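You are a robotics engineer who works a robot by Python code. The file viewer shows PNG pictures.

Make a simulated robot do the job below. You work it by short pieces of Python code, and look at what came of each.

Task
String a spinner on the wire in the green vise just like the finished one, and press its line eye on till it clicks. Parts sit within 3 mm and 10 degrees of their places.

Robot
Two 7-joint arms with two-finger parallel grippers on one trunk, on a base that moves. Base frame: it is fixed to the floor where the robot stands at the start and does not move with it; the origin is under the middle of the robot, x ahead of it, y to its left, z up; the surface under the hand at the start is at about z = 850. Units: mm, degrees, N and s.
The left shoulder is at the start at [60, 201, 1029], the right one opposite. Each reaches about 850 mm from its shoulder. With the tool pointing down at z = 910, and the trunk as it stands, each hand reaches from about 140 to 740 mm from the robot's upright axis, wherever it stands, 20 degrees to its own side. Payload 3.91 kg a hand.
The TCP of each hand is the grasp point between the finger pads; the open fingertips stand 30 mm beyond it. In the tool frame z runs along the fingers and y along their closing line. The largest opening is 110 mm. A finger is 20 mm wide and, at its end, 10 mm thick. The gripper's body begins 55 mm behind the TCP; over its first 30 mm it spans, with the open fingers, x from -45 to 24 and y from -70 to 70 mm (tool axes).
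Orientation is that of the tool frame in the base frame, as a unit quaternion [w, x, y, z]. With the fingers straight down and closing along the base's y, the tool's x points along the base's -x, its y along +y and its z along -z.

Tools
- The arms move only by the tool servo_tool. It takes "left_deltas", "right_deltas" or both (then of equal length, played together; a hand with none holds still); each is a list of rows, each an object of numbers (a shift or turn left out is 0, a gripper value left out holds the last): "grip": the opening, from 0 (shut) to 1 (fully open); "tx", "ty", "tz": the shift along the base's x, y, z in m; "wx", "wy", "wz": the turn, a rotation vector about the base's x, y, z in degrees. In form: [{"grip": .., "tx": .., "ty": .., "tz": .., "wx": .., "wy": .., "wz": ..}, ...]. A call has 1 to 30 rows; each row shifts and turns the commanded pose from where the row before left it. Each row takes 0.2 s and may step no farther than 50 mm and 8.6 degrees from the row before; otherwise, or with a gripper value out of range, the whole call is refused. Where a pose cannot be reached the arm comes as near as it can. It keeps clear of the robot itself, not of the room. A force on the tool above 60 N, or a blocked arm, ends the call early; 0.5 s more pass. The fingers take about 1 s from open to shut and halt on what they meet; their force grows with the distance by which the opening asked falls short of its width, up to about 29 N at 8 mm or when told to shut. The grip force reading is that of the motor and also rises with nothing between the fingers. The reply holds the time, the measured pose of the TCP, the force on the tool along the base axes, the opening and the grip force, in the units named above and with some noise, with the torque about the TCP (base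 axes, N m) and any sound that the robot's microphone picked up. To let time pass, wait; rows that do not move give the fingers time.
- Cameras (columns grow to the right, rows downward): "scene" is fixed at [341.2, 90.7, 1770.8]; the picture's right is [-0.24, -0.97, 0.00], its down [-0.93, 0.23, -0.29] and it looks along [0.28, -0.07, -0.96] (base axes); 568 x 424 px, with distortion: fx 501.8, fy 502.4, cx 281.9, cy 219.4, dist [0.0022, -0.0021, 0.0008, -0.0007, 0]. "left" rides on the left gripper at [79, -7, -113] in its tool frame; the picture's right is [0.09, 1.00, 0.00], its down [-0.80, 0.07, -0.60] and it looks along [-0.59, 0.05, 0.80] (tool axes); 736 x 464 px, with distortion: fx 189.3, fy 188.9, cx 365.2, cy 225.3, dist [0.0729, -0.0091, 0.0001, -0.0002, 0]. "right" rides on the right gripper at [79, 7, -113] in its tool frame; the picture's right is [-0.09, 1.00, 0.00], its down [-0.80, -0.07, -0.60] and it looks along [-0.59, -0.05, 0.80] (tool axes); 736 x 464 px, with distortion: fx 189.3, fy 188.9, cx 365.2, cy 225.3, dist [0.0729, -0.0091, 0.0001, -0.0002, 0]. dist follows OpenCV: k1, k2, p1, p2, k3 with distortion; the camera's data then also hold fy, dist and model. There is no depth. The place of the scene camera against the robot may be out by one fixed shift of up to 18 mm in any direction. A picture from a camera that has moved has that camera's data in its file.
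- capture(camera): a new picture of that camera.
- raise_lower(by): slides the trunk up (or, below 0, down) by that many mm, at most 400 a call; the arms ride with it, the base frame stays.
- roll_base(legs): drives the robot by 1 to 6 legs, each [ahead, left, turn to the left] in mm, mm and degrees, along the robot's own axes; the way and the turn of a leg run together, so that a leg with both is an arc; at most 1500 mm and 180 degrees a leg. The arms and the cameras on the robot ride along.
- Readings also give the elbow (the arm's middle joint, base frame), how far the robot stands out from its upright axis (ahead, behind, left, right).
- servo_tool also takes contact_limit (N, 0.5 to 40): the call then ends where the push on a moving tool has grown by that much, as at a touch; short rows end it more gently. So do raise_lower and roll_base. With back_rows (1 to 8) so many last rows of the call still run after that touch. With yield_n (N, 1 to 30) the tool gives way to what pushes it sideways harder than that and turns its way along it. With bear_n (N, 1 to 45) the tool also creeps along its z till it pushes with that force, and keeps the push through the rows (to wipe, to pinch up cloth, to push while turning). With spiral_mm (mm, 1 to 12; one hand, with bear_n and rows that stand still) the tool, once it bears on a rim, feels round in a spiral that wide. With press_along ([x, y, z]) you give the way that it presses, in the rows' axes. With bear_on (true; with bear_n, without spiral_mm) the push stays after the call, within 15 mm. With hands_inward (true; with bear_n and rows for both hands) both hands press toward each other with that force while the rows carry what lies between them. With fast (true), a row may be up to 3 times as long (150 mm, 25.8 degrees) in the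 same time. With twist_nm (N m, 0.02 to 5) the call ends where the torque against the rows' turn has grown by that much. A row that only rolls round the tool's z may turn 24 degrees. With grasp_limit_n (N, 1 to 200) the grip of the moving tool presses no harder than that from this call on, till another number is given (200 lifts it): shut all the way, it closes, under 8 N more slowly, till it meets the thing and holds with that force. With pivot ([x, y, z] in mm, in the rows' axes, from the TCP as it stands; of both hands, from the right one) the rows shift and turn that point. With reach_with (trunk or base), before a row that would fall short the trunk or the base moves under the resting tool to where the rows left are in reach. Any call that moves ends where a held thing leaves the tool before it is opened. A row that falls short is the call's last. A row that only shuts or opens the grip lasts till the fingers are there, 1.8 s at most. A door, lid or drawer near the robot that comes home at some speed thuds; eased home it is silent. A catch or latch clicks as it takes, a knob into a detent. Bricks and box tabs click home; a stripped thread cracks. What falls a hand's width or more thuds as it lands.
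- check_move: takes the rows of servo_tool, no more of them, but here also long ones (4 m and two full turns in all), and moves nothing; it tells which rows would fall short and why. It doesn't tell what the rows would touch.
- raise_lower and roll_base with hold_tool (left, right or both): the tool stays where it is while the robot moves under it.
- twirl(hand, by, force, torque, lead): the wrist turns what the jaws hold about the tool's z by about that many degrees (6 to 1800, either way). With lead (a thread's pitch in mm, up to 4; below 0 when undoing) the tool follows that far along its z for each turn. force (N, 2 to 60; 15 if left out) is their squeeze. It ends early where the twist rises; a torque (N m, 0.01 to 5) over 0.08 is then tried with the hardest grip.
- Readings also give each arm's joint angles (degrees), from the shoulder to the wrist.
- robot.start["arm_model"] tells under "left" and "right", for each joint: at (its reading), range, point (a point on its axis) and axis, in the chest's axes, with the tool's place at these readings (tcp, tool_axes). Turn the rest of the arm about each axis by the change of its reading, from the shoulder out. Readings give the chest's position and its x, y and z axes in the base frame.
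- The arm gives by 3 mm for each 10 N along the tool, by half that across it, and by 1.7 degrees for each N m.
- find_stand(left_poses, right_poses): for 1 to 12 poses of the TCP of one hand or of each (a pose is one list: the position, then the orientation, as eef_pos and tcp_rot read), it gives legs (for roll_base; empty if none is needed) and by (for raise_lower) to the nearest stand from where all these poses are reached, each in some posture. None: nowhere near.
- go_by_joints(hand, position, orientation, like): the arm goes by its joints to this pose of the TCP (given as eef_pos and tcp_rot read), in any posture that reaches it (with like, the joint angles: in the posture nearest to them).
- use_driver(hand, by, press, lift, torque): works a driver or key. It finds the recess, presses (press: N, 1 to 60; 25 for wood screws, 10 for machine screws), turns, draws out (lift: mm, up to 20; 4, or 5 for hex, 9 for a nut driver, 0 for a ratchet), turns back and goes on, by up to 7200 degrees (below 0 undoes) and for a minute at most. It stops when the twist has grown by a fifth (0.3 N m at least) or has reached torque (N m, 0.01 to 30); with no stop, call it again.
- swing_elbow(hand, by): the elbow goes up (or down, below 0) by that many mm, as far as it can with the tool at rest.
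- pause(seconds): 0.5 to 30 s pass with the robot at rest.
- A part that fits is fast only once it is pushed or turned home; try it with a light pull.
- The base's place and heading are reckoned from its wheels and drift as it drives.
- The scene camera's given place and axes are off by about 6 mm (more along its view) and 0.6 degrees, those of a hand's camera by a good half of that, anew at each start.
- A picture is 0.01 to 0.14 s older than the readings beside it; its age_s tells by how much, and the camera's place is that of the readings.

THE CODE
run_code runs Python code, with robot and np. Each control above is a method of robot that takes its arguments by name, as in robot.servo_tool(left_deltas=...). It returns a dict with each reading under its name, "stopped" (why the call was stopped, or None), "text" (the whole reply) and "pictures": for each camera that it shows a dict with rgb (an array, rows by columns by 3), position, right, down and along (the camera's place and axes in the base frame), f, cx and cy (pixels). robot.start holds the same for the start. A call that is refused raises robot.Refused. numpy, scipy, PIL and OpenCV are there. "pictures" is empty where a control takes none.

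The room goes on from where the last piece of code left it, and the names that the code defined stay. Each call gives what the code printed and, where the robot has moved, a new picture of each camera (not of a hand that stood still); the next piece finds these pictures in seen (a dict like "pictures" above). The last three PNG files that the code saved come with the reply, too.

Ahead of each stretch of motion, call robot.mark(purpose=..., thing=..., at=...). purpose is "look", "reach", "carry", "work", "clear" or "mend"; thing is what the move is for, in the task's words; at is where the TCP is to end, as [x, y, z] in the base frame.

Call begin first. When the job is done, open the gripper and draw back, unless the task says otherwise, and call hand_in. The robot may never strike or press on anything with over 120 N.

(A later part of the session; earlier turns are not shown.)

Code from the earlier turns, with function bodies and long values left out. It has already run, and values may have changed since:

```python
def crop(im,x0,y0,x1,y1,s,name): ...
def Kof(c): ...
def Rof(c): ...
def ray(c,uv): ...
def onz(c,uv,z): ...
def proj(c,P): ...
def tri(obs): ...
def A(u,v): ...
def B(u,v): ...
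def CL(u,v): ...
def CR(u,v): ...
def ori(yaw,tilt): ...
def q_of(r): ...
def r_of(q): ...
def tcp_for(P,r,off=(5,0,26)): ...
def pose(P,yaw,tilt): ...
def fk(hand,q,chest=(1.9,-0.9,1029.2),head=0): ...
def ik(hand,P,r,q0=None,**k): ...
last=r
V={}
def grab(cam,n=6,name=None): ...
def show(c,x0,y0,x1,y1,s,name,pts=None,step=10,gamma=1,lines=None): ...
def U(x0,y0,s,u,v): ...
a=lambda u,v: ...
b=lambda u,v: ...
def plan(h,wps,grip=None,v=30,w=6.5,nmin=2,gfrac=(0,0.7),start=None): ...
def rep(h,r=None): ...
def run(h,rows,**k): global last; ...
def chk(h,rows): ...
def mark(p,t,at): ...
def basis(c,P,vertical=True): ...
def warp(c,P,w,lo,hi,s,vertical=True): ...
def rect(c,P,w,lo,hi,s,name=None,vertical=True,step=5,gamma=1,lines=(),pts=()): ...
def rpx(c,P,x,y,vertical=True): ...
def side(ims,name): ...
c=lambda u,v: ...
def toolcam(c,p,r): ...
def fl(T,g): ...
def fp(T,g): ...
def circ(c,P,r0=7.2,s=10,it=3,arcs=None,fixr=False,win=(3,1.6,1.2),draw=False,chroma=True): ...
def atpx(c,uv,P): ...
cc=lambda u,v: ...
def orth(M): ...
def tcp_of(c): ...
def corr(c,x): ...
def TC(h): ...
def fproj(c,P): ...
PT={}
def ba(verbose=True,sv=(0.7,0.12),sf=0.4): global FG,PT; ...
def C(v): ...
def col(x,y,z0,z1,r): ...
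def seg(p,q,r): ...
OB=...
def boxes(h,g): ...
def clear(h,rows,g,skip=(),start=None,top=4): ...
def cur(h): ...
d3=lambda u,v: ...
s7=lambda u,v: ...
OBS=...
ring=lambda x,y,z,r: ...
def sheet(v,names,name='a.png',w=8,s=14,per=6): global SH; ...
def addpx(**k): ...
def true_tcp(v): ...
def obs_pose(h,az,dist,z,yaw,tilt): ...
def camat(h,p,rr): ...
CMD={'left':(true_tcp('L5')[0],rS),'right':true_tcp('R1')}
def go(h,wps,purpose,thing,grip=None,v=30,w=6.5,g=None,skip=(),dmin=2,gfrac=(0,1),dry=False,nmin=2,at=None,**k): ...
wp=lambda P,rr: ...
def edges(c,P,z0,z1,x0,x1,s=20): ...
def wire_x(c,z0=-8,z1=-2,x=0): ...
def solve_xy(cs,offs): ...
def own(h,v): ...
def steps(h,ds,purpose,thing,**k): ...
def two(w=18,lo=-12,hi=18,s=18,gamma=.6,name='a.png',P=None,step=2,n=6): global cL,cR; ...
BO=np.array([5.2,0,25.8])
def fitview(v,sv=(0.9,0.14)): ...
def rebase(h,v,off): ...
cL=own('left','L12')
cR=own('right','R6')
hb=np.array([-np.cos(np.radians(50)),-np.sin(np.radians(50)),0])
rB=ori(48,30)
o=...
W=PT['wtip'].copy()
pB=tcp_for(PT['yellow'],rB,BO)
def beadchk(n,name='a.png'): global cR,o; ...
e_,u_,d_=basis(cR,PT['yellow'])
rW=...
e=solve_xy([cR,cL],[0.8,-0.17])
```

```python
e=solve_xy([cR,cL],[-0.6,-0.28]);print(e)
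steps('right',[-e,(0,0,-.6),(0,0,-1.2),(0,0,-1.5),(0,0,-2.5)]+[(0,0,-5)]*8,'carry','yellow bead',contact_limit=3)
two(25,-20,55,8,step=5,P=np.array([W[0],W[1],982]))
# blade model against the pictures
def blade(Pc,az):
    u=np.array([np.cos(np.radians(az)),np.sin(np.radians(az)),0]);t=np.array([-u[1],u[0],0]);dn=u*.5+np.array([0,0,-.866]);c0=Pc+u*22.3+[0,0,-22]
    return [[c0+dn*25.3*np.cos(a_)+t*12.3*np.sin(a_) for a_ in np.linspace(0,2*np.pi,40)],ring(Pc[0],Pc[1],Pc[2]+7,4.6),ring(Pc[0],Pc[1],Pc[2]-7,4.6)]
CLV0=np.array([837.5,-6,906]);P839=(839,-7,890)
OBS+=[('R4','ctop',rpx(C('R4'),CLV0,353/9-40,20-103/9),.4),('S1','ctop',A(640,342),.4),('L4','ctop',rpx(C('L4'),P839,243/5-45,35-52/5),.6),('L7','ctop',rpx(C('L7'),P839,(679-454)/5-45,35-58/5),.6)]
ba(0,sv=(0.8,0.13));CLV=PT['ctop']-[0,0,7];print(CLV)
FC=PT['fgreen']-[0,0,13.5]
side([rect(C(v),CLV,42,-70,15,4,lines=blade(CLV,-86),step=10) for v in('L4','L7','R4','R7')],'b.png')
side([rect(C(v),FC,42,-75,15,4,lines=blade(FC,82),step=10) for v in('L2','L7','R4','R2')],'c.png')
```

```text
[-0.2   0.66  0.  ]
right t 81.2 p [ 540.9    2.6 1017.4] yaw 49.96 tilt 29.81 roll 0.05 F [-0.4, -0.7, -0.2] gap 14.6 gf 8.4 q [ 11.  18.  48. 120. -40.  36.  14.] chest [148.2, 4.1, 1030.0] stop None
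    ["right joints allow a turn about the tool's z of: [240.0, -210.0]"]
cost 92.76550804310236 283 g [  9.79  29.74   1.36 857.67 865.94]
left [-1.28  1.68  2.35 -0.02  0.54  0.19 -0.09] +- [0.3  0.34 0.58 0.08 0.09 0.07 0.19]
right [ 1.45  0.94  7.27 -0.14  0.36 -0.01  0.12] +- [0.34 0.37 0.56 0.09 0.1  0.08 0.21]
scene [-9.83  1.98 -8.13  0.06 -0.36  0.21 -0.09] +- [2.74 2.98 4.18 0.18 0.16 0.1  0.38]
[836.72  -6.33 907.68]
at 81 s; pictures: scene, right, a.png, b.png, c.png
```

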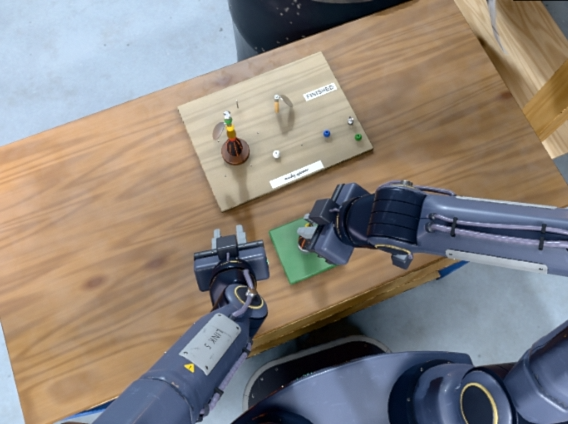

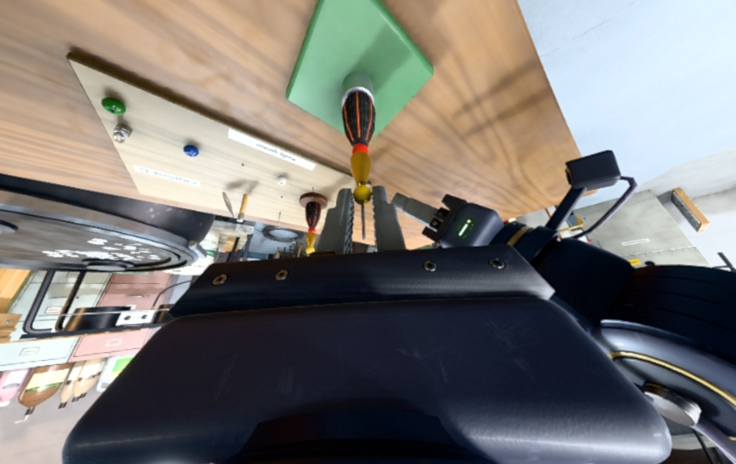

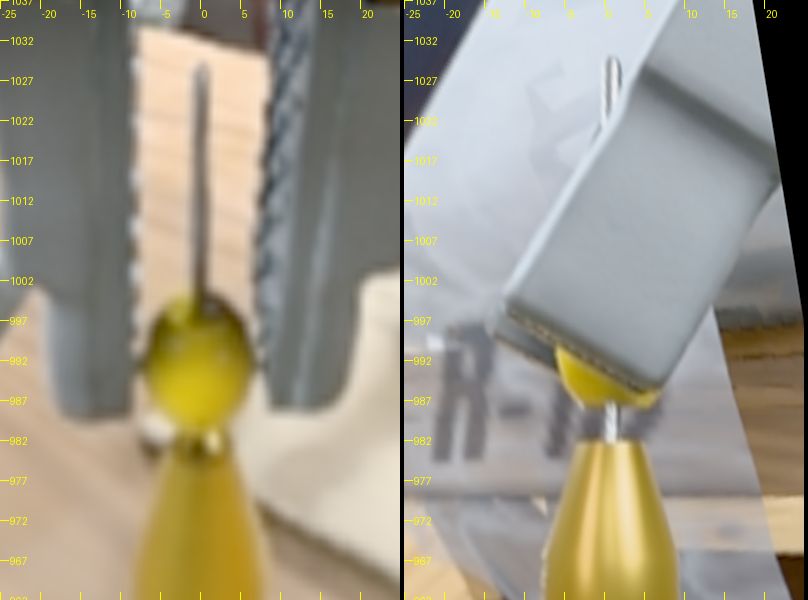

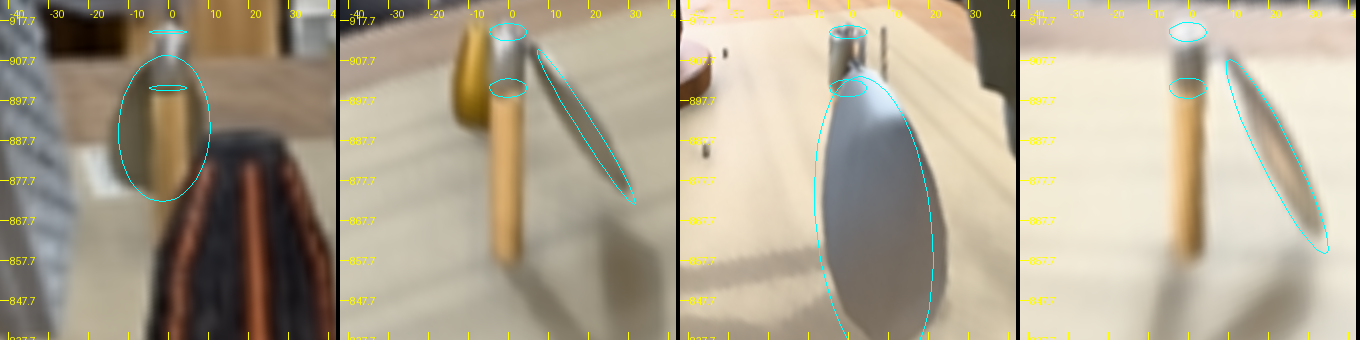

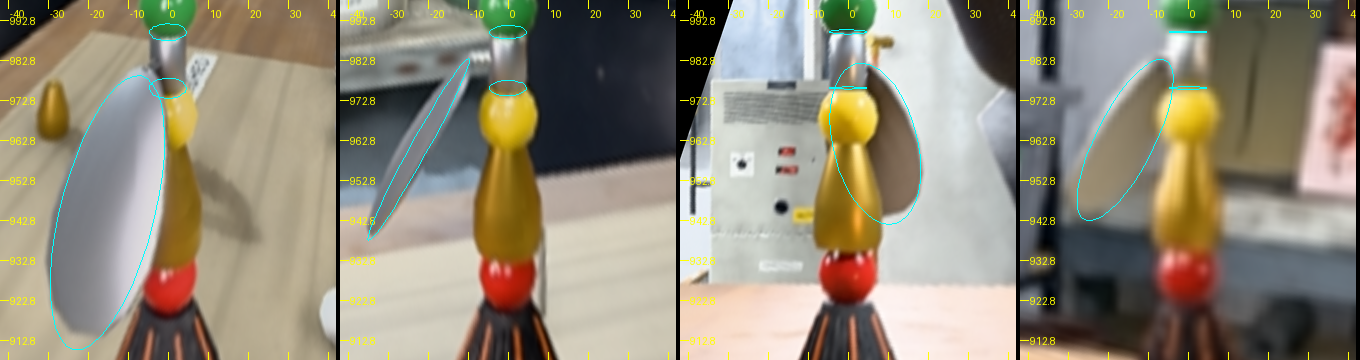

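```python
def longrows(start,wps,maxturn=60):
    p,r_=start;rows=[]
    for P,Q in wps:
        d=(np.array(P)-p)/1e3;o=(Q*r_.inv()).as_rotvec(degrees=True);rows.append(dict(zip(('tx','ty','tz','wx','wy','wz'),map(float,np.r_[d,o]))));p,r_=np.array(P),Q
    return rows
off=np.array([5.5,0,26.])
for yaw in(84,92):
  for t in(12,20,28):
    path=[wp(W+[-20,-25,10],ori(50,30)),wp(CLV+[0,-5,30],ori(yaw,t)),wp(CLV,ori(yaw,t)),wp(CLV+[0,0,25],ori(yaw,t)),wp((740,-30,1040),ori(yaw-40,t)),wp((640,-20,1090),ori(yaw-100,t)),wp(W+[20,0,65],ori(yaw-150,t)),wp(W+[0,0,30],ori(yaw-198,t)),wp(W+[0,0,-24],ori(yaw-198,t))]
    q=last['right_joint angles'];qs=[]
    for P,Q in path: q,e=ik('right',P,Q,q,chest=last['chest position'],head=2.85);qs.append((np.round(q),round(e,1)))
    print(yaw,t,qs[3],qs[-2]);chk('right',longrows(CMD['right'],path))
```

```text
84 12 (array([-10.,  77.,  33.,  13., -40.,  92., -64.]), np.float64(0.0)) (array([-41.,  32.,  -2.,  81., -19.,  92., 161.]), np.float64(0.0))
every row is in reach
84 20 (array([ -4.,  73.,  37.,  25., -36.,  84., -63.]), np.float64(0.0)) (array([-41.,  38.,  -0.,  75., -21., 100., 162.]), np.float64(0.0))
every row is in reach
84 28 (array([  2.,  71.,  41.,  32., -33.,  78., -64.]), np.float64(0.0)) (array([-41.,  43.,   0.,  70., -24., 108., 162.]), np.float64(0.0))
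every row is in reach
92 12 (array([-13.,  82.,  33.,   2., -40.,  98., -76.]), np.float64(1.1)) (array([-42.,  32.,  -2.,  82., -20.,  91., 154.]), np.float64(0.0))
every row is in reach
92 20 (array([ -6.,  77.,  37.,  15., -36.,  91., -74.]), np.float64(0.0)) (array([-42.,  37.,   1.,  77., -24.,  99., 155.]), np.float64(0.0))
every row is in reach
92 28 (array([ -1.,  75.,  42.,  21., -32.,  87., -74.]), np.float64(0.0)) (array([-42.,  42.,   2.,  72., -27., 106., 157.]), np.float64(0.0))
every row is in reach
at 81 s; pictures: scene
```

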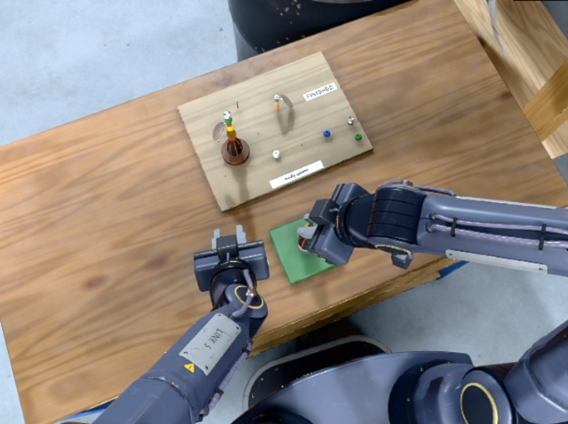

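```python
W=PT['wtip'].copy()
mark('clear','yellow bead',CMD['right'][0]-[0,0,3])
run('right',[dict(tz=-.003),dict(grip=23/110)]);CMD['right']=(CMD['right'][0]-[0,0,3],rW)
OB['stack']=col(W[0],W[1],900,925,15.5)+col(W[0],W[1],948,970,8)+[(W[0],W[1],989,7.2)]
OB['clevis']=col(CLV[0],CLV[1],860,912,4.6)+[tuple(p)+(1,) for p in blade(CLV,-81)[0]]
p0=CMD['right'][0];off=np.array([4,0,26.]);rB=ori(88,24);pB=tcp_for(CLV,rB,off);pre=pB+[0,-5,24]
clear('right',plan('right',[(pB,rB)],start=(pre,rB)),23,start=(pre,rB))
go('right',[(p0+hb*30+[0,0,8],rW),((570,-70,1020),ori(53,29)),((760,-50,1000),ori(78,25)),(pre,rB)],'reach','blade',v=28,at=pB)
R12=grab('right',name='R12');sheet('R12',['ctop','white','blue','n1','n2','n3','n4','n5','pint','pinb','c1','c2','c4'],'a.png',per=7,s=12)
rect(C('R12'),CLV,25,-30,25,12,'b.png',lines=blade(CLV,-81))
grab('left',name='Ln');rect(own('left','Ln'),PT['wbase'],25,35,150,5,'c.png',step=10)
```

```text
right t 81.9 p [ 540.3    3.7 1013.2] yaw 49.80 tilt 29.65 roll 0.03 F [-0.3, 0.4, 0.5] gap 22.5 gf 0.1 q [ 10.  18.  48. 120. -40.  36.  14.] chest [148.1, 4.1, 1030.0] stop None
    ["right joints allow a turn about the tool's z of: [240.0, -210.0]"]
[('clevis', 4.5, 'tip-', 2), ('board', 43.9, 'tip+', 2), ('nails', 60.8, 'tip+', 2), ('pin', 66.7, 'tip-', 2)]
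[('stack', 2.4, 'tip-', 0), ('wire', 7.0, 'tip-', 0), ('clevis', 14.9, 'tip+', 15), ('board', 67.9, 'tip+', 15)]
every row is in reach
right t 85.7 p [836.7 -18.7 955.3] yaw 88.13 tilt 24.08 roll 0.15 F [-0.1, -0.5, 0.5] gap 22.5 gf 0.0 q [  0.  73.  45.  26. -39.  85. -68.] chest [150.3, 3.8, 1029.2] stop None
    ["right joints allow a turn about the tool's z of: [240.0, -100.0]"]
at 86 s; pictures: scene, right, a.png, b.png, c.png
```

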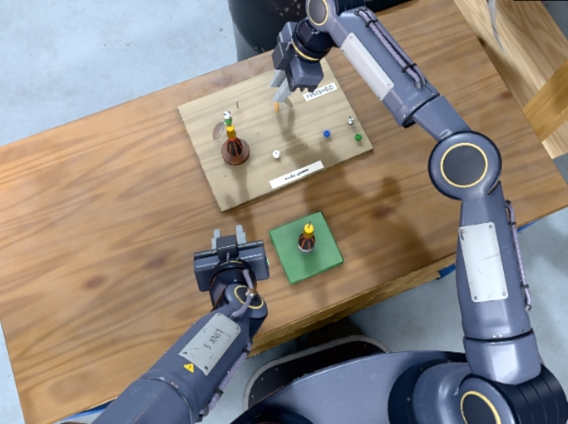

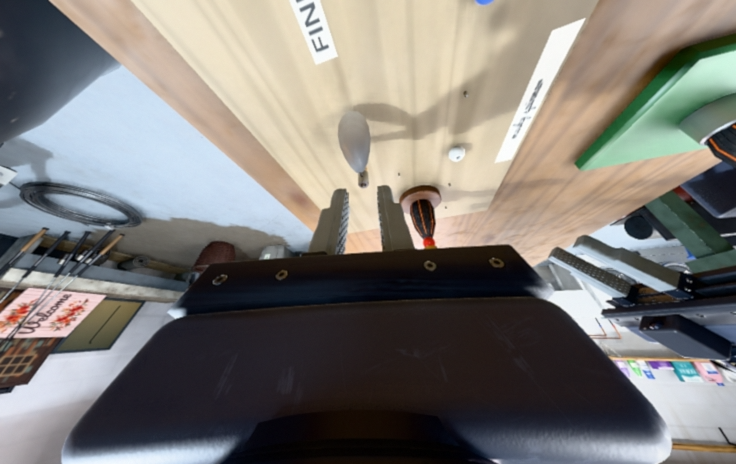

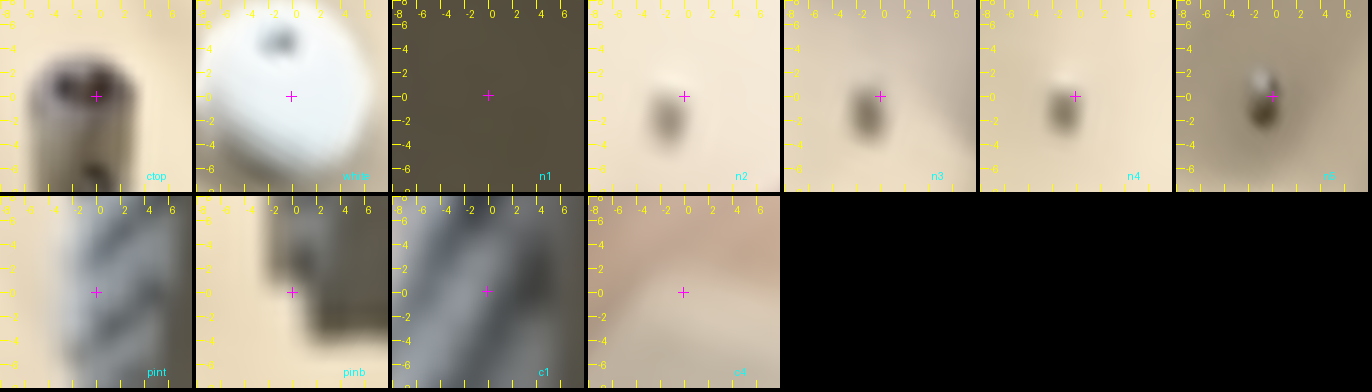

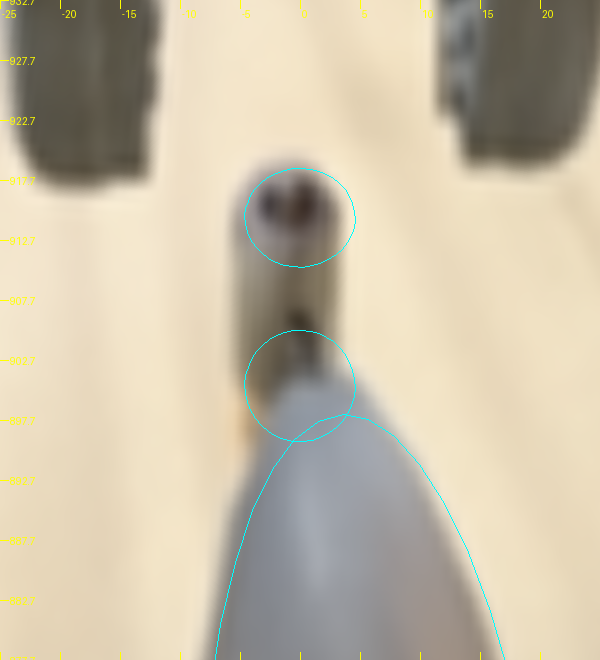

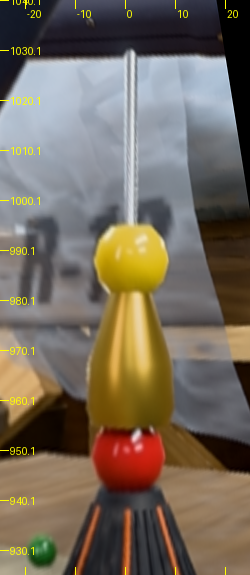

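```python
addpx(ctop=(82,90,.25),white=(281,97,.5),n2=(668,90),n3=(868,87),n4=(1065,85),n5=(1263,82))
ba(0,sv=(0.8,0.13));W=PT['wtip'].copy();CLV=PT['ctop']-[0,0,7];print(W,CLV)
rebase('right','R12',off);pB=tcp_for(CLV,rB,off)
go('right',[(pB+[0,-1,9],rB),(pB,rB)],'reach','blade',v=7,dmin=1,contact_limit=3)
R13=grab('right',name='R13');cR=own('right','R13');rect(cR,CLV,25,-30,25,12,'a.png',lines=blade(CLV,-81))
```

```text
cost 95.33125272883713 295 g [  9.8   29.74   1.37 857.74 865.99]
left [-1.31  1.69  2.31 -0.02  0.55  0.19 -0.09] +- [0.3  0.34 0.57 0.08 0.09 0.07 0.19]
right [ 1.45  0.91  7.23 -0.16  0.36 -0.01  0.13] +- [0.34 0.36 0.55 0.09 0.1  0.08 0.2 ]
scene [-9.73  2.16 -7.94  0.07 -0.36  0.21 -0.09] +- [2.74 2.96 4.17 0.18 0.16 0.1  0.38]
[ 546.29    9.64 1029.25] [836.55  -6.2  907.77]
R12 dv [-0.79 -0.29  0.06  0.01 -0.06  0.02] cost 1.9 true-cmd [ 0.83 -0.08 -0.75] [0.1  0.25 0.17]
[('clevis', 4.4, 'tip-', 5), ('board', 43.9, 'tip+', 5), ('nails', 60.8, 'tip+', 5), ('pin', 66.6, 'tip-', 5)]
every row is in reach
right t 87.3 p [836.2 -13.7 933.3] yaw 88.05 tilt 24.10 roll 0.17 F [0.2, -0.6, -1.2] gap 22.5 gf 0.0 q [  1.  74.  44.  29. -39.  82. -67.] chest [150.4, 3.8, 1029.2] stop None
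    ["right joints allow a turn about the tool's z of: [250.0, -110.0]"]
at 87 s; pictures: scene, right, a.png
```

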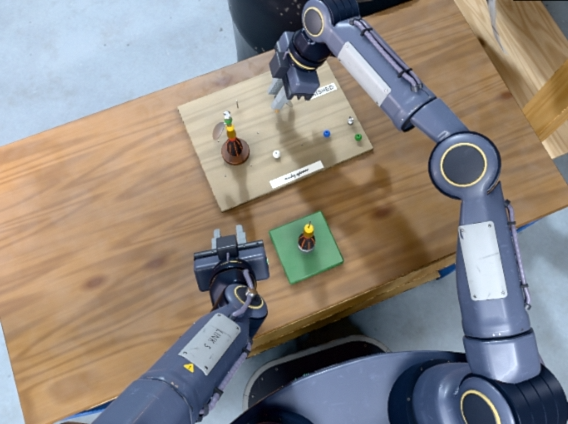

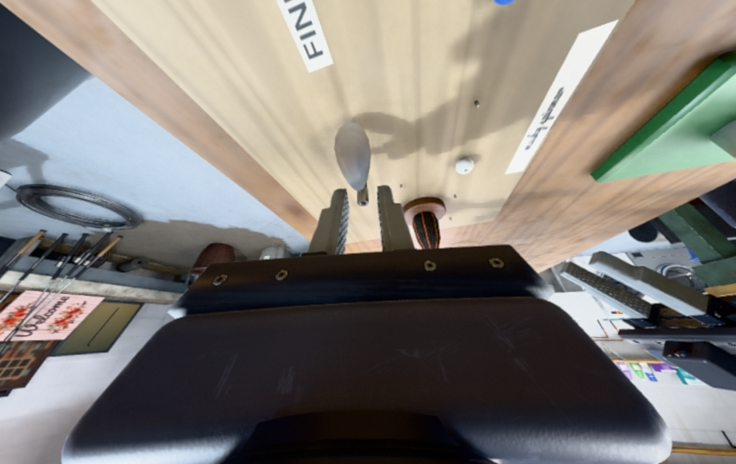

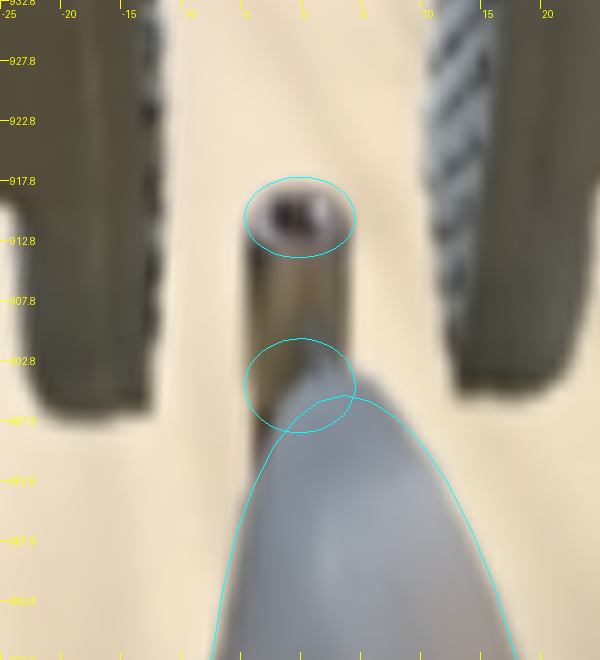

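```python
mark('reach','blade',pB);run('right',[dict(grip=0)],grasp_limit_n=18)
grab('right',name='Rn');i1=rect(own('right','Rn'),CLV,25,-60,25,8,lines=blade(CLV,-81))
if 7<last['right_finger_gap']<11.5:
    steps('right',[(0,0,3)]+[(0,0,5)]*4,'carry','blade',contact_limit=6)
    grab('right',name='Rn');Cn=CMD['right'][0]+rB.apply(off);side([i1,rect(own('right','Rn'),Cn,25,-60,25,8,lines=blade(Cn,-81))],'a.png')
else: i1.save('a.png')
def handpts(h,g):
    p,r_=CMD[h];out=[]
    for bx in boxes(h,g).values():
        G=np.array(np.meshgrid(*[np.linspace(a_,b_,max(2,int((b_-a_)/12)+1)) for a_,b_ in bx])).reshape(3,-1).T;out+=[tuple(x)+(2,) for x in r_.apply(G)+p]
    return out
OB['lefthand']=handpts('left',28);OB['clevis']=col(CLV[0],CLV[1],860,908,4.6)
rW=ori(-110,24);S1p=W+18*np.array([np.cos(np.radians(-20)),np.sin(np.radians(-20)),0])+[0,0,15]
path=[wp((815,-20,985),ori(65,24)),wp((740,-40,1055),ori(10,24)),wp((655,-30,1080),ori(-55,24)),wp((590,-7,1062),ori(-101,24)),wp(S1p,rW)]
go('right',path,'carry','blade',v=30,w=7.4,dry=True)
clear('right',[dict(tz=-.04)],22,start=wp(W+[0,0,12],rW))
```

```text
right t 88.5 p [836.4 -13.8 933.6] yaw 88.00 tilt 23.83 roll -0.07 F [0.3, 0.8, 2.5] gap 8.0 gf 20.2 q [  1.  74.  44.  29. -39.  82. -67.] chest [150.2, 3.8, 1029.3] stop None
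    ['left_mean force: [0.18, -0.03, 0.0]', 'right_mean force: [-0.37, 0.15, 0.46]', "right joints allow a turn about the tool's z of: [250.0, -110.0]"]
right t 90.1 p [836.3 -14.  956.8] yaw 88.09 tilt 24.08 roll -0.01 F [0.2, 0.0, -0.6] gap 7.9 gf 19.4 q [ -0.  73.  44.  27. -39.  84. -67.] chest [150.4, 3.9, 1029.2] stop None
    ["right joints allow a turn about the tool's z of: [240.0, -100.0]"]
[('wire', 10.9, 'tip-', 28), ('clevis', 15.0, 'tip-', 0), ('lefthand', 33.8, 'body', 28), ('stack', 42.3, 'tip-', 28)]
every row is in reach
NOT RUN 29
[('lefthand', 1.8, 'body', 0), ('stack', 5.9, 'tip+', 0), ('wire', 9.2, 'tip+', 0), ('vise', 104.6, 'tip+', 0)]
at 90 s; pictures: scene, right, a.png
```

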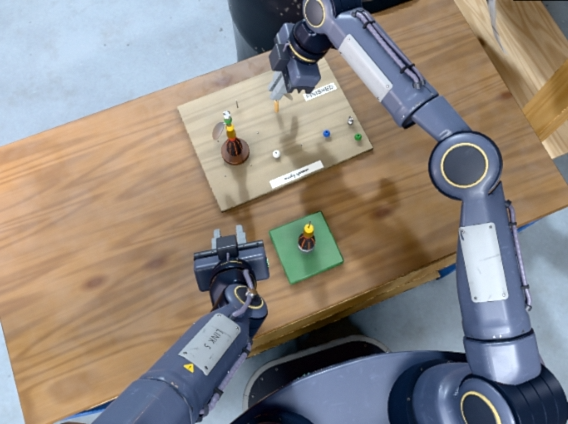

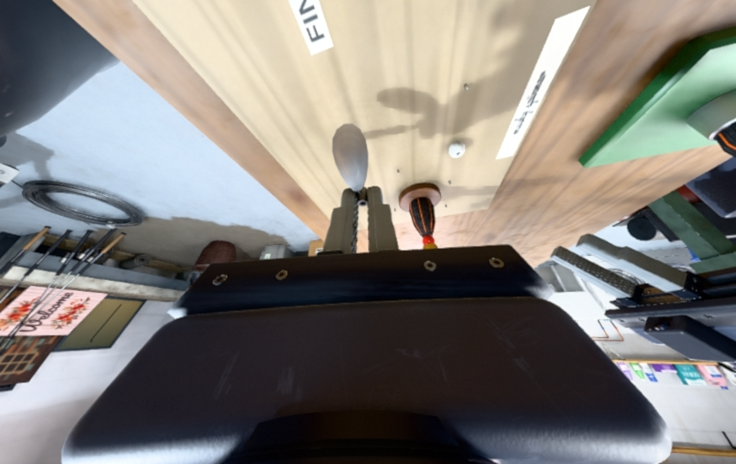

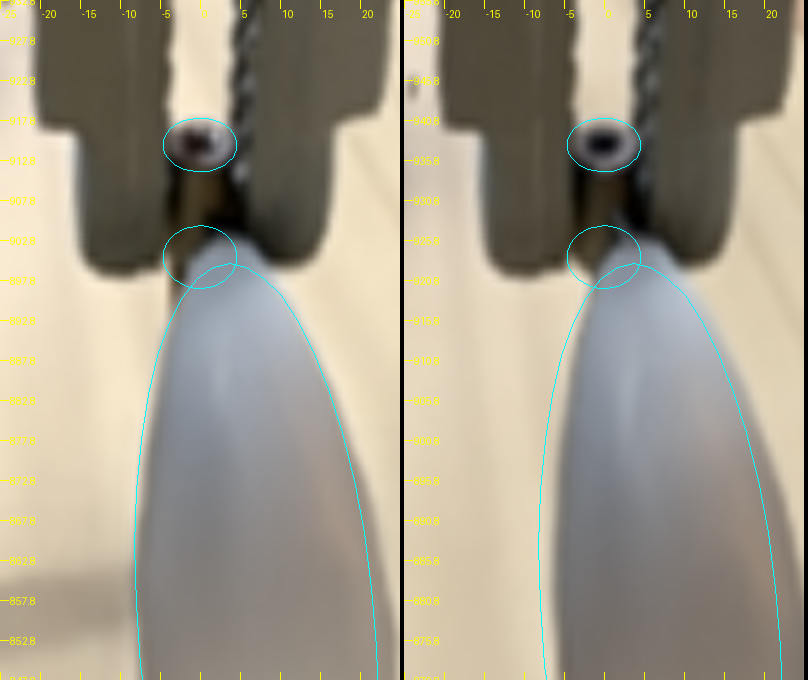

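```python
rW=ori(-112,24);path[-1]=wp(S1p,rW)
go('right',path,'carry','blade',v=30,w=7.4,at=tcp_for(W+[0,0,10],rW,off))
two(34,-35,40,8,step=5)
V['R14']=V['Rn'];c14R=cR
```

```text
[('wire', 11.1, 'tip-', 29), ('clevis', 15.0, 'tip-', 0), ('lefthand', 34.5, 'body', 29), ('stack', 42.3, 'tip-', 29)]
every row is in reach
right t 96.5 p [ 565.4   10.7 1071.1] yaw -112.29 tilt 23.83 roll -0.13 F [0.8, -0.4, -0.6] gap 7.9 gf 19.8 q [-40.  41.   0.  73. -24. 102. 159.] chest [148.2, 5.1, 1028.6] stop None
    ["right joints allow a turn about the tool's z of: [70.0, -350.0]"]
at 96 s; pictures: scene, right, a.png
```

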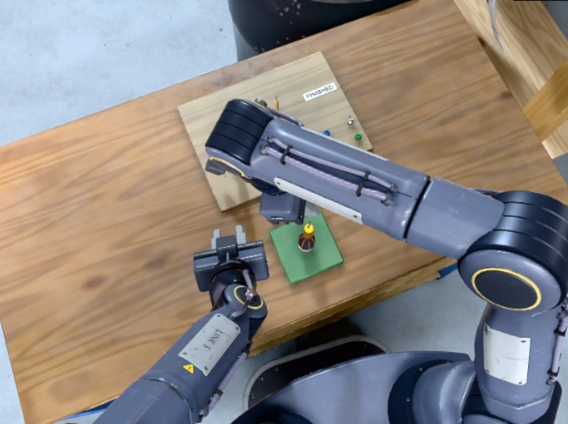

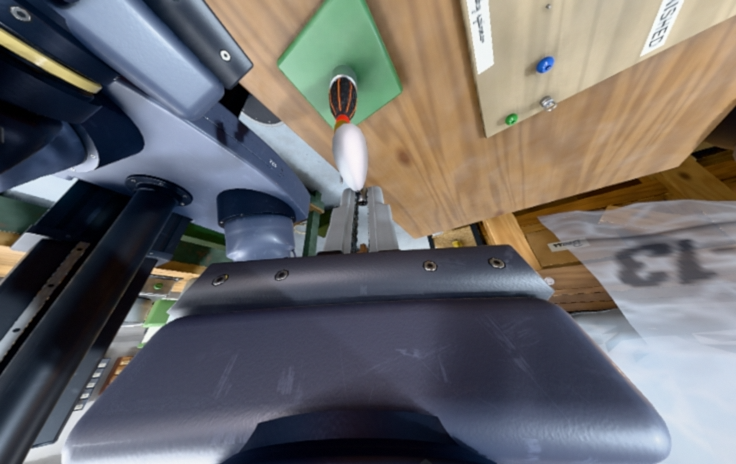

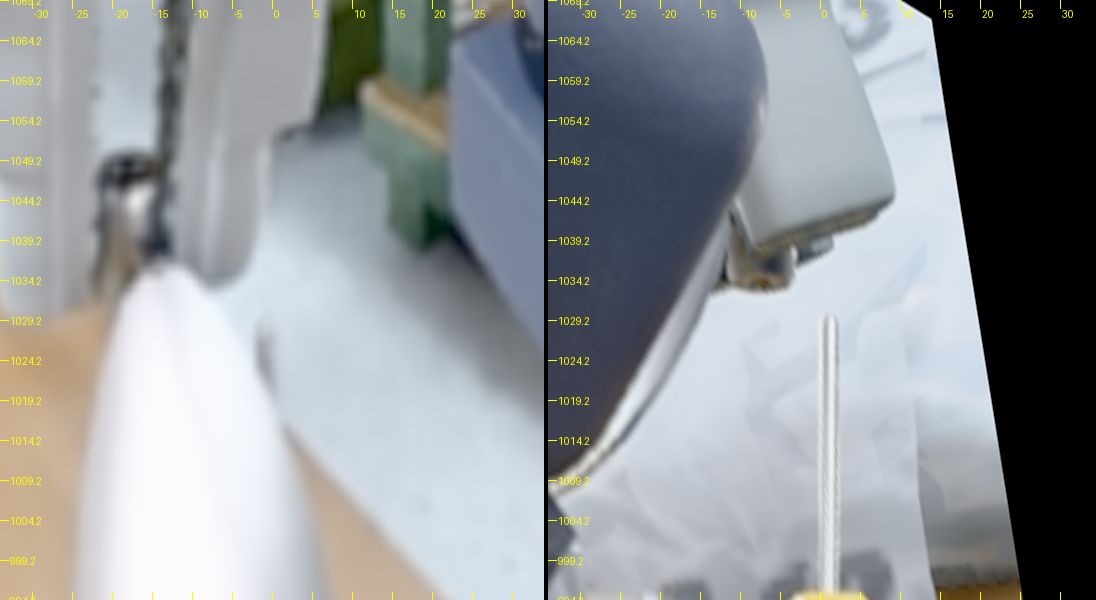

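```python
def mid(c,z,hw,dz=3):
    P=np.array([W[0],W[1],z]);a_,b_=edges(c,P,-dz,dz,-hw-3.5,-hw+3),edges(c,P,-dz,dz,hw-3,hw+3.5);return round((a_+b_)/2,2),round(b_-a_,1)
print([mid(cR,z,hw) for z,hw in((866,16),(872,16),(900,15.5),(912,14),(920,13))])
i1=rect(cR,W,8,-14,6,22,step=1);i2=rect(cR,PT['wbase'],22,-40,60,6)
for n in('green','blue'):
    o=circ(cR,PT[n]);print(n,o['xy']);OBS.append(('R14',n,o['uv'],.2))
im,xs,ys=warp(cR,W,5,-6,-2.5,20);pr=im.mean((0,2));print(np.c_[xs,pr][40:130:5].T)
e_=basis(cR,W)[0]
go('right',[wp(W+[0,0,12]-0.8*e_,rW)],'carry','blade',v=7,dmin=1)
two(16,-10,24,16)
print([mid(cR,z,hw) for z,hw in((866,16),(872,16),(900,15.5),(912,14),(920,13))])
for n in('green','blue'): print(n,circ(cR,PT[n])['xy'])
side([i1,i2,rect(cR,PT['wbase'],22,-40,60,6)],'b.png')
```

```text
[(-0.42, 27.0), (0.16, 26.6), (-0.45, 30.9), (0.08, 29.4), (0.16, 27.2)]
green [-0.1   0.39]
blue [0.1  0.54]
[[ -2.98  -2.73  -2.48  -2.23  -1.98  -1.73  -1.48  -1.23  -0.97  -0.72
   -0.47  -0.22   0.03   0.28   0.53   0.78   1.03   1.28]
 [222.94 218.2  204.55 183.91 163.24 144.09 129.62 124.99 126.38 130.14
  136.09 144.85 156.28 166.58 174.27 181.86 189.21 192.5 ]]
[('wire', 8.0, 'tip-', 4), ('lefthand', 20.8, 'body', 4), ('stack', 39.2, 'tip-', 4), ('vise', 144.2, 'tip+', 4)]
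every row is in reach
right t 97.8 p [ 550.    16.3 1067.5] yaw -112.00 tilt 23.95 roll -0.00 F [0.0, 0.8, -0.1] gap 7.9 gf 19.8 q [-44.  40.  -4.  76. -21. 100. 160.] chest [148.1, 5.2, 1028.6] stop None
    ["right joints allow a turn about the tool's z of: [70.0, -350.0]"]
[(0.22, 27.0), (-0.51, 27.2), (1.04, 31.5), (1.4, 29.2), (1.24, 27.6)]
green [ 1.1  -0.22]
blue [0.92 0.  ]
at 98 s; pictures: scene, right, a.png, b.png
```

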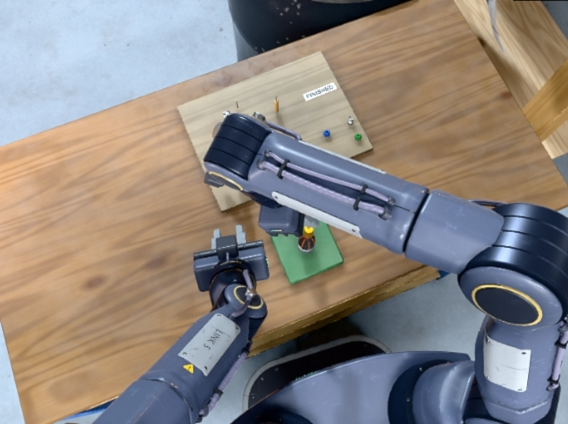

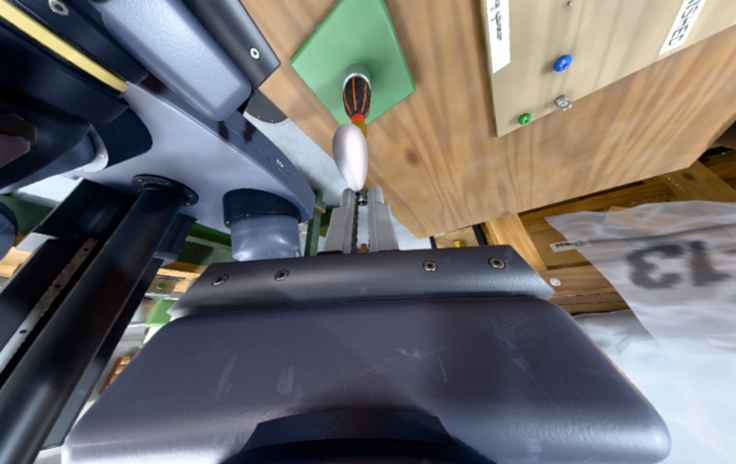

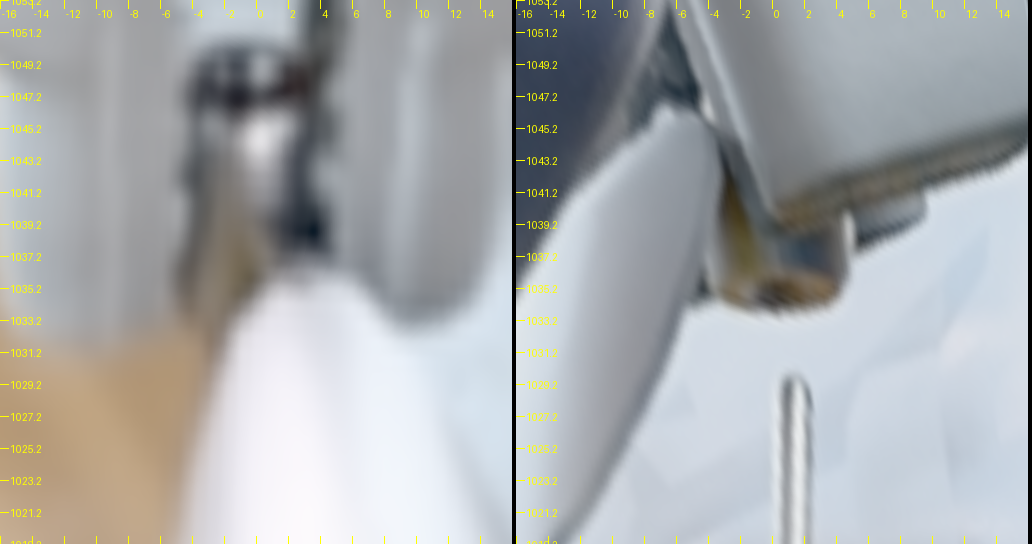

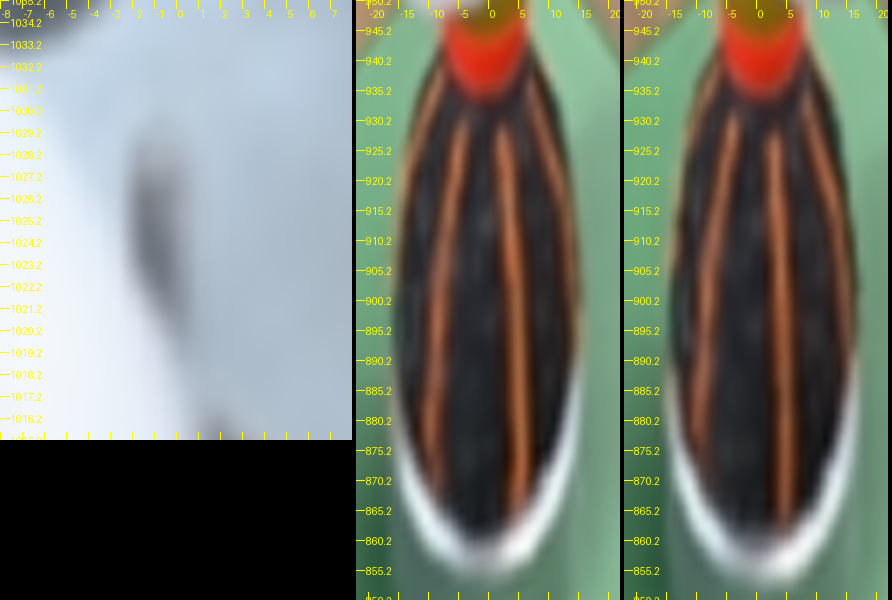

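```python
e=solve_xy([cR,cL],[-1.0,-0.87]);print(e)
steps('right',[-e*.6+[0,0,-1.5],-e*.4+[0,0,-1.5]],'carry','blade')
two(16,-10,20,18)
print([mid(cR,z,hw) for z,hw in((900,15.5),(912,14),(920,13))])
for n in('green','blue'): print(n,circ(cR,PT[n])['xy'])
```

```text
[1.13 0.02 0.  ]
right t 98.5 p [ 550.4   15.4 1063.8] yaw -112.00 tilt 23.95 roll -0.00 F [0.1, -0.7, -0.2] gap 7.9 gf 19.2 q [-44.  40.  -4.  76. -21. 100. 160.] chest [148.1, 5.2, 1028.6] stop None
    ["right joints allow a turn about the tool's z of: [70.0, -350.0]"]
[(1.15, 31.0), (1.21, 28.8), (1.07, 27.0)]
green [ 0.66 -1.06]
blue [ 0.47 -0.96]
at 99 s; pictures: scene, a.png
```

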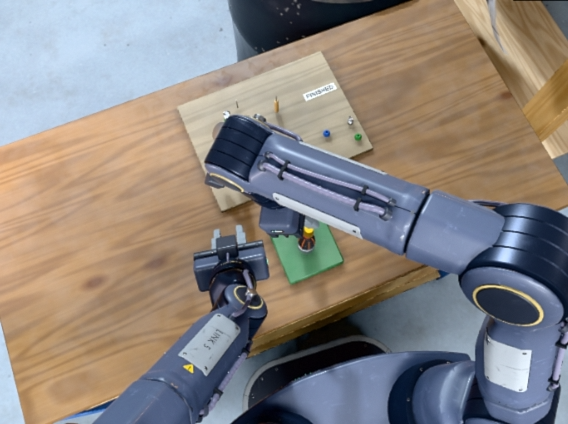

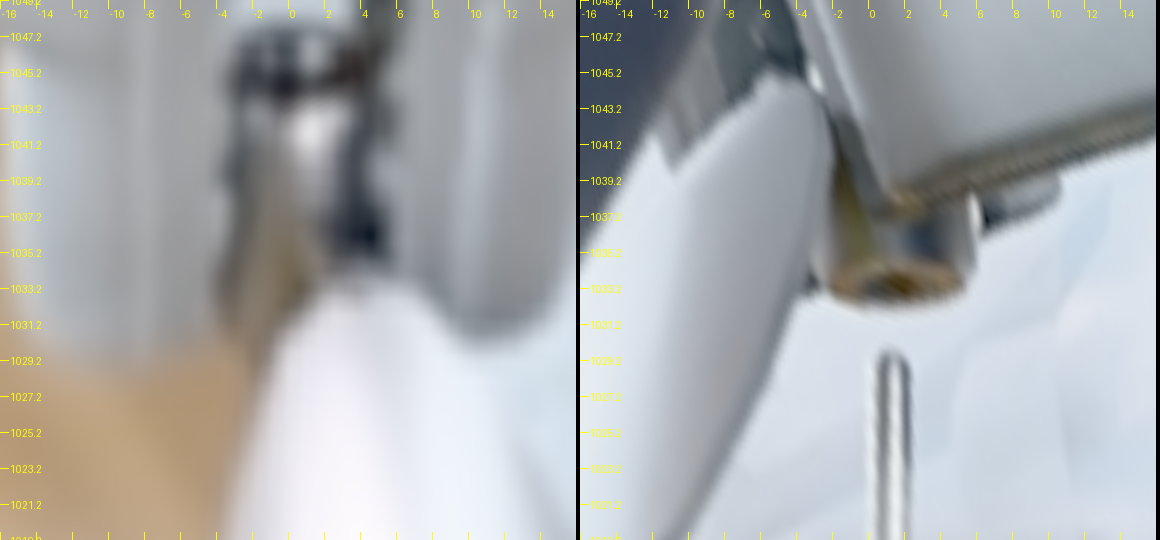

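```python
e=solve_xy([cR,cL],[0.05,0.15]);print(e)
steps('right',[-e+[0,0,-2],(0,0,-1.5),(0,0,-1.2),(0,0,-1.5),(0,0,-2.5)]+[(0,0,-4.8)]*5,'carry','blade',contact_limit=3)
two(25,-25,45,8,step=5,P=np.array([W[0],W[1],996]))
```

```text
[-0.11 -0.11  0.  ]
right t 100.9 p [ 548.2   16.2 1031.3] yaw -112.00 tilt 23.95 roll -0.00 F [0.6, 0.2, 0.0] gap 7.9 gf 19.9 q [-43.  42.  -4.  80. -21.  94. 161.] chest [148.2, 5.2, 1028.6] stop None
    ["right joints allow a turn about the tool's z of: [60.0, -360.0]"]
at 101 s; pictures: scene, right, a.png
```

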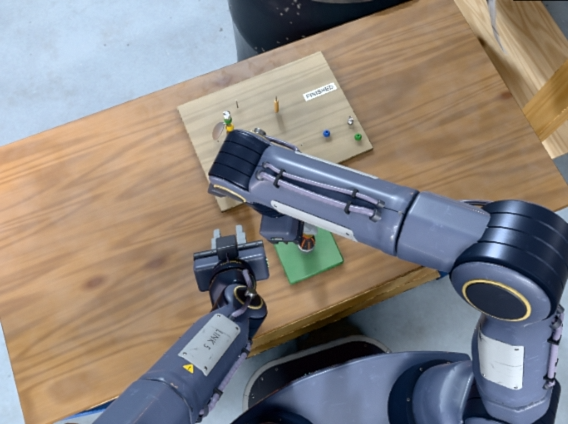

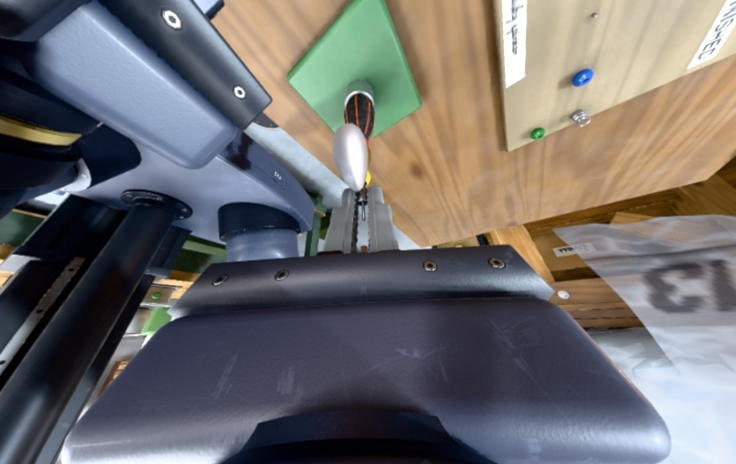

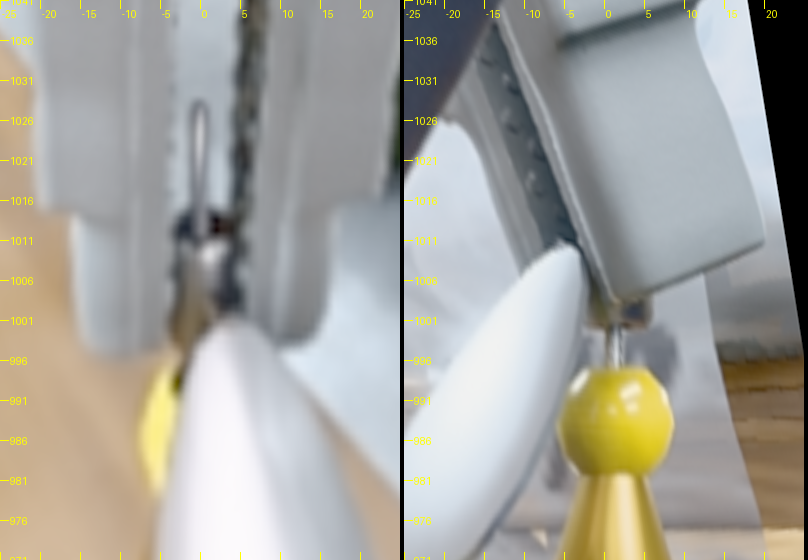

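```python
V['R15']=V['Rn']
for n in('green','blue'): OBS.append(('R15',n,circ(cR,PT[n])['uv'],.2))
mark('clear','blade',CMD['right'][0]-[0,0,4])
run('right',[dict(tz=-.004),dict(grip=25/110)]);CMD['right']=(CMD['right'][0]-[0,0,4],rW)
Pc=np.array([W[0],W[1],1002.5])
OB['stack']=col(W[0],W[1],900,925,15.5)+col(W[0],W[1],948,970,8)+[(W[0],W[1],989,7.2)]+col(W[0],W[1],998,1006,4.6)+[tuple(p)+(1,) for p in blade(Pc,83)[0]]
p0=CMD['right'][0];rB=ori(15,26);pB=tcp_for(PT['green'],rB,BO);pre=pB+[-6,-2,24];off=BO
clear('right',plan('right',[(pB,rB)],start=(pre,rB)),25,start=(pre,rB))
go('right',[(p0+[0,0,46],rW),wp((605,-25,1065),ori(-85,24)),wp((690,-115,1000),ori(-25,25)),wp((724,-148,925),ori(8,26)),(pre,rB)],'reach','green bead',v=26,w=7.4,at=pB,dmin=1)
R16=grab('right',name='R16');sheet('R16',['green','white','blue','n2','n3','n4','n5','c2','c3','c4'],'a.png',per=7,s=12)
EY=np.array([773.8,-143.5,858.6]);rect(C('R16'),EY,25,-15,35,12,'b.png')
grab('left',name='Ln');rect(own('left','Ln'),PT['wbase'],40,35,150,5,'c.png',step=10,lines=blade(Pc,81))
```

```text
right t 101.8 p [ 548.6   15.4 1028. ] yaw -112.00 tilt 23.95 roll -0.00 F [-0.4, -0.1, -0.4] gap 25.2 gf 0.1 q [-43.  42.  -4.  80. -21.  94. 161.] chest [148.1, 5.2, 1028.6] stop None
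    ["right joints allow a turn about the tool's z of: [60.0, -360.0]"]
[('board', 2.2, 'tip+', 2), ('green', 4.8, 'tip+', 2), ('eye', 16.9, 'tip-', 2), ('blue', 28.5, 'tip+', 2)]
[('lefthand', 5.3, 'body', 0), ('stack', 5.6, 'tip-', 0), ('wire', 10.6, 'tip+', 0), ('green', 15.9, 'tip+', 21)]
every row is in reach
right t 106.8 p [ 724.7 -153.   915.2] yaw 15.09 tilt 25.77 roll -0.03 F [-0.4, 0.1, -0.8] gap 25.2 gf 0.2 q [  6.  35.  13.  98. -47.  30.  23.] chest [148.6, 3.8, 1028.1] stop None
    ["right joints allow a turn about the tool's z of: [230.0, -210.0]"]
at 107 s; pictures: scene, right, a.png, b.png, c.png
```

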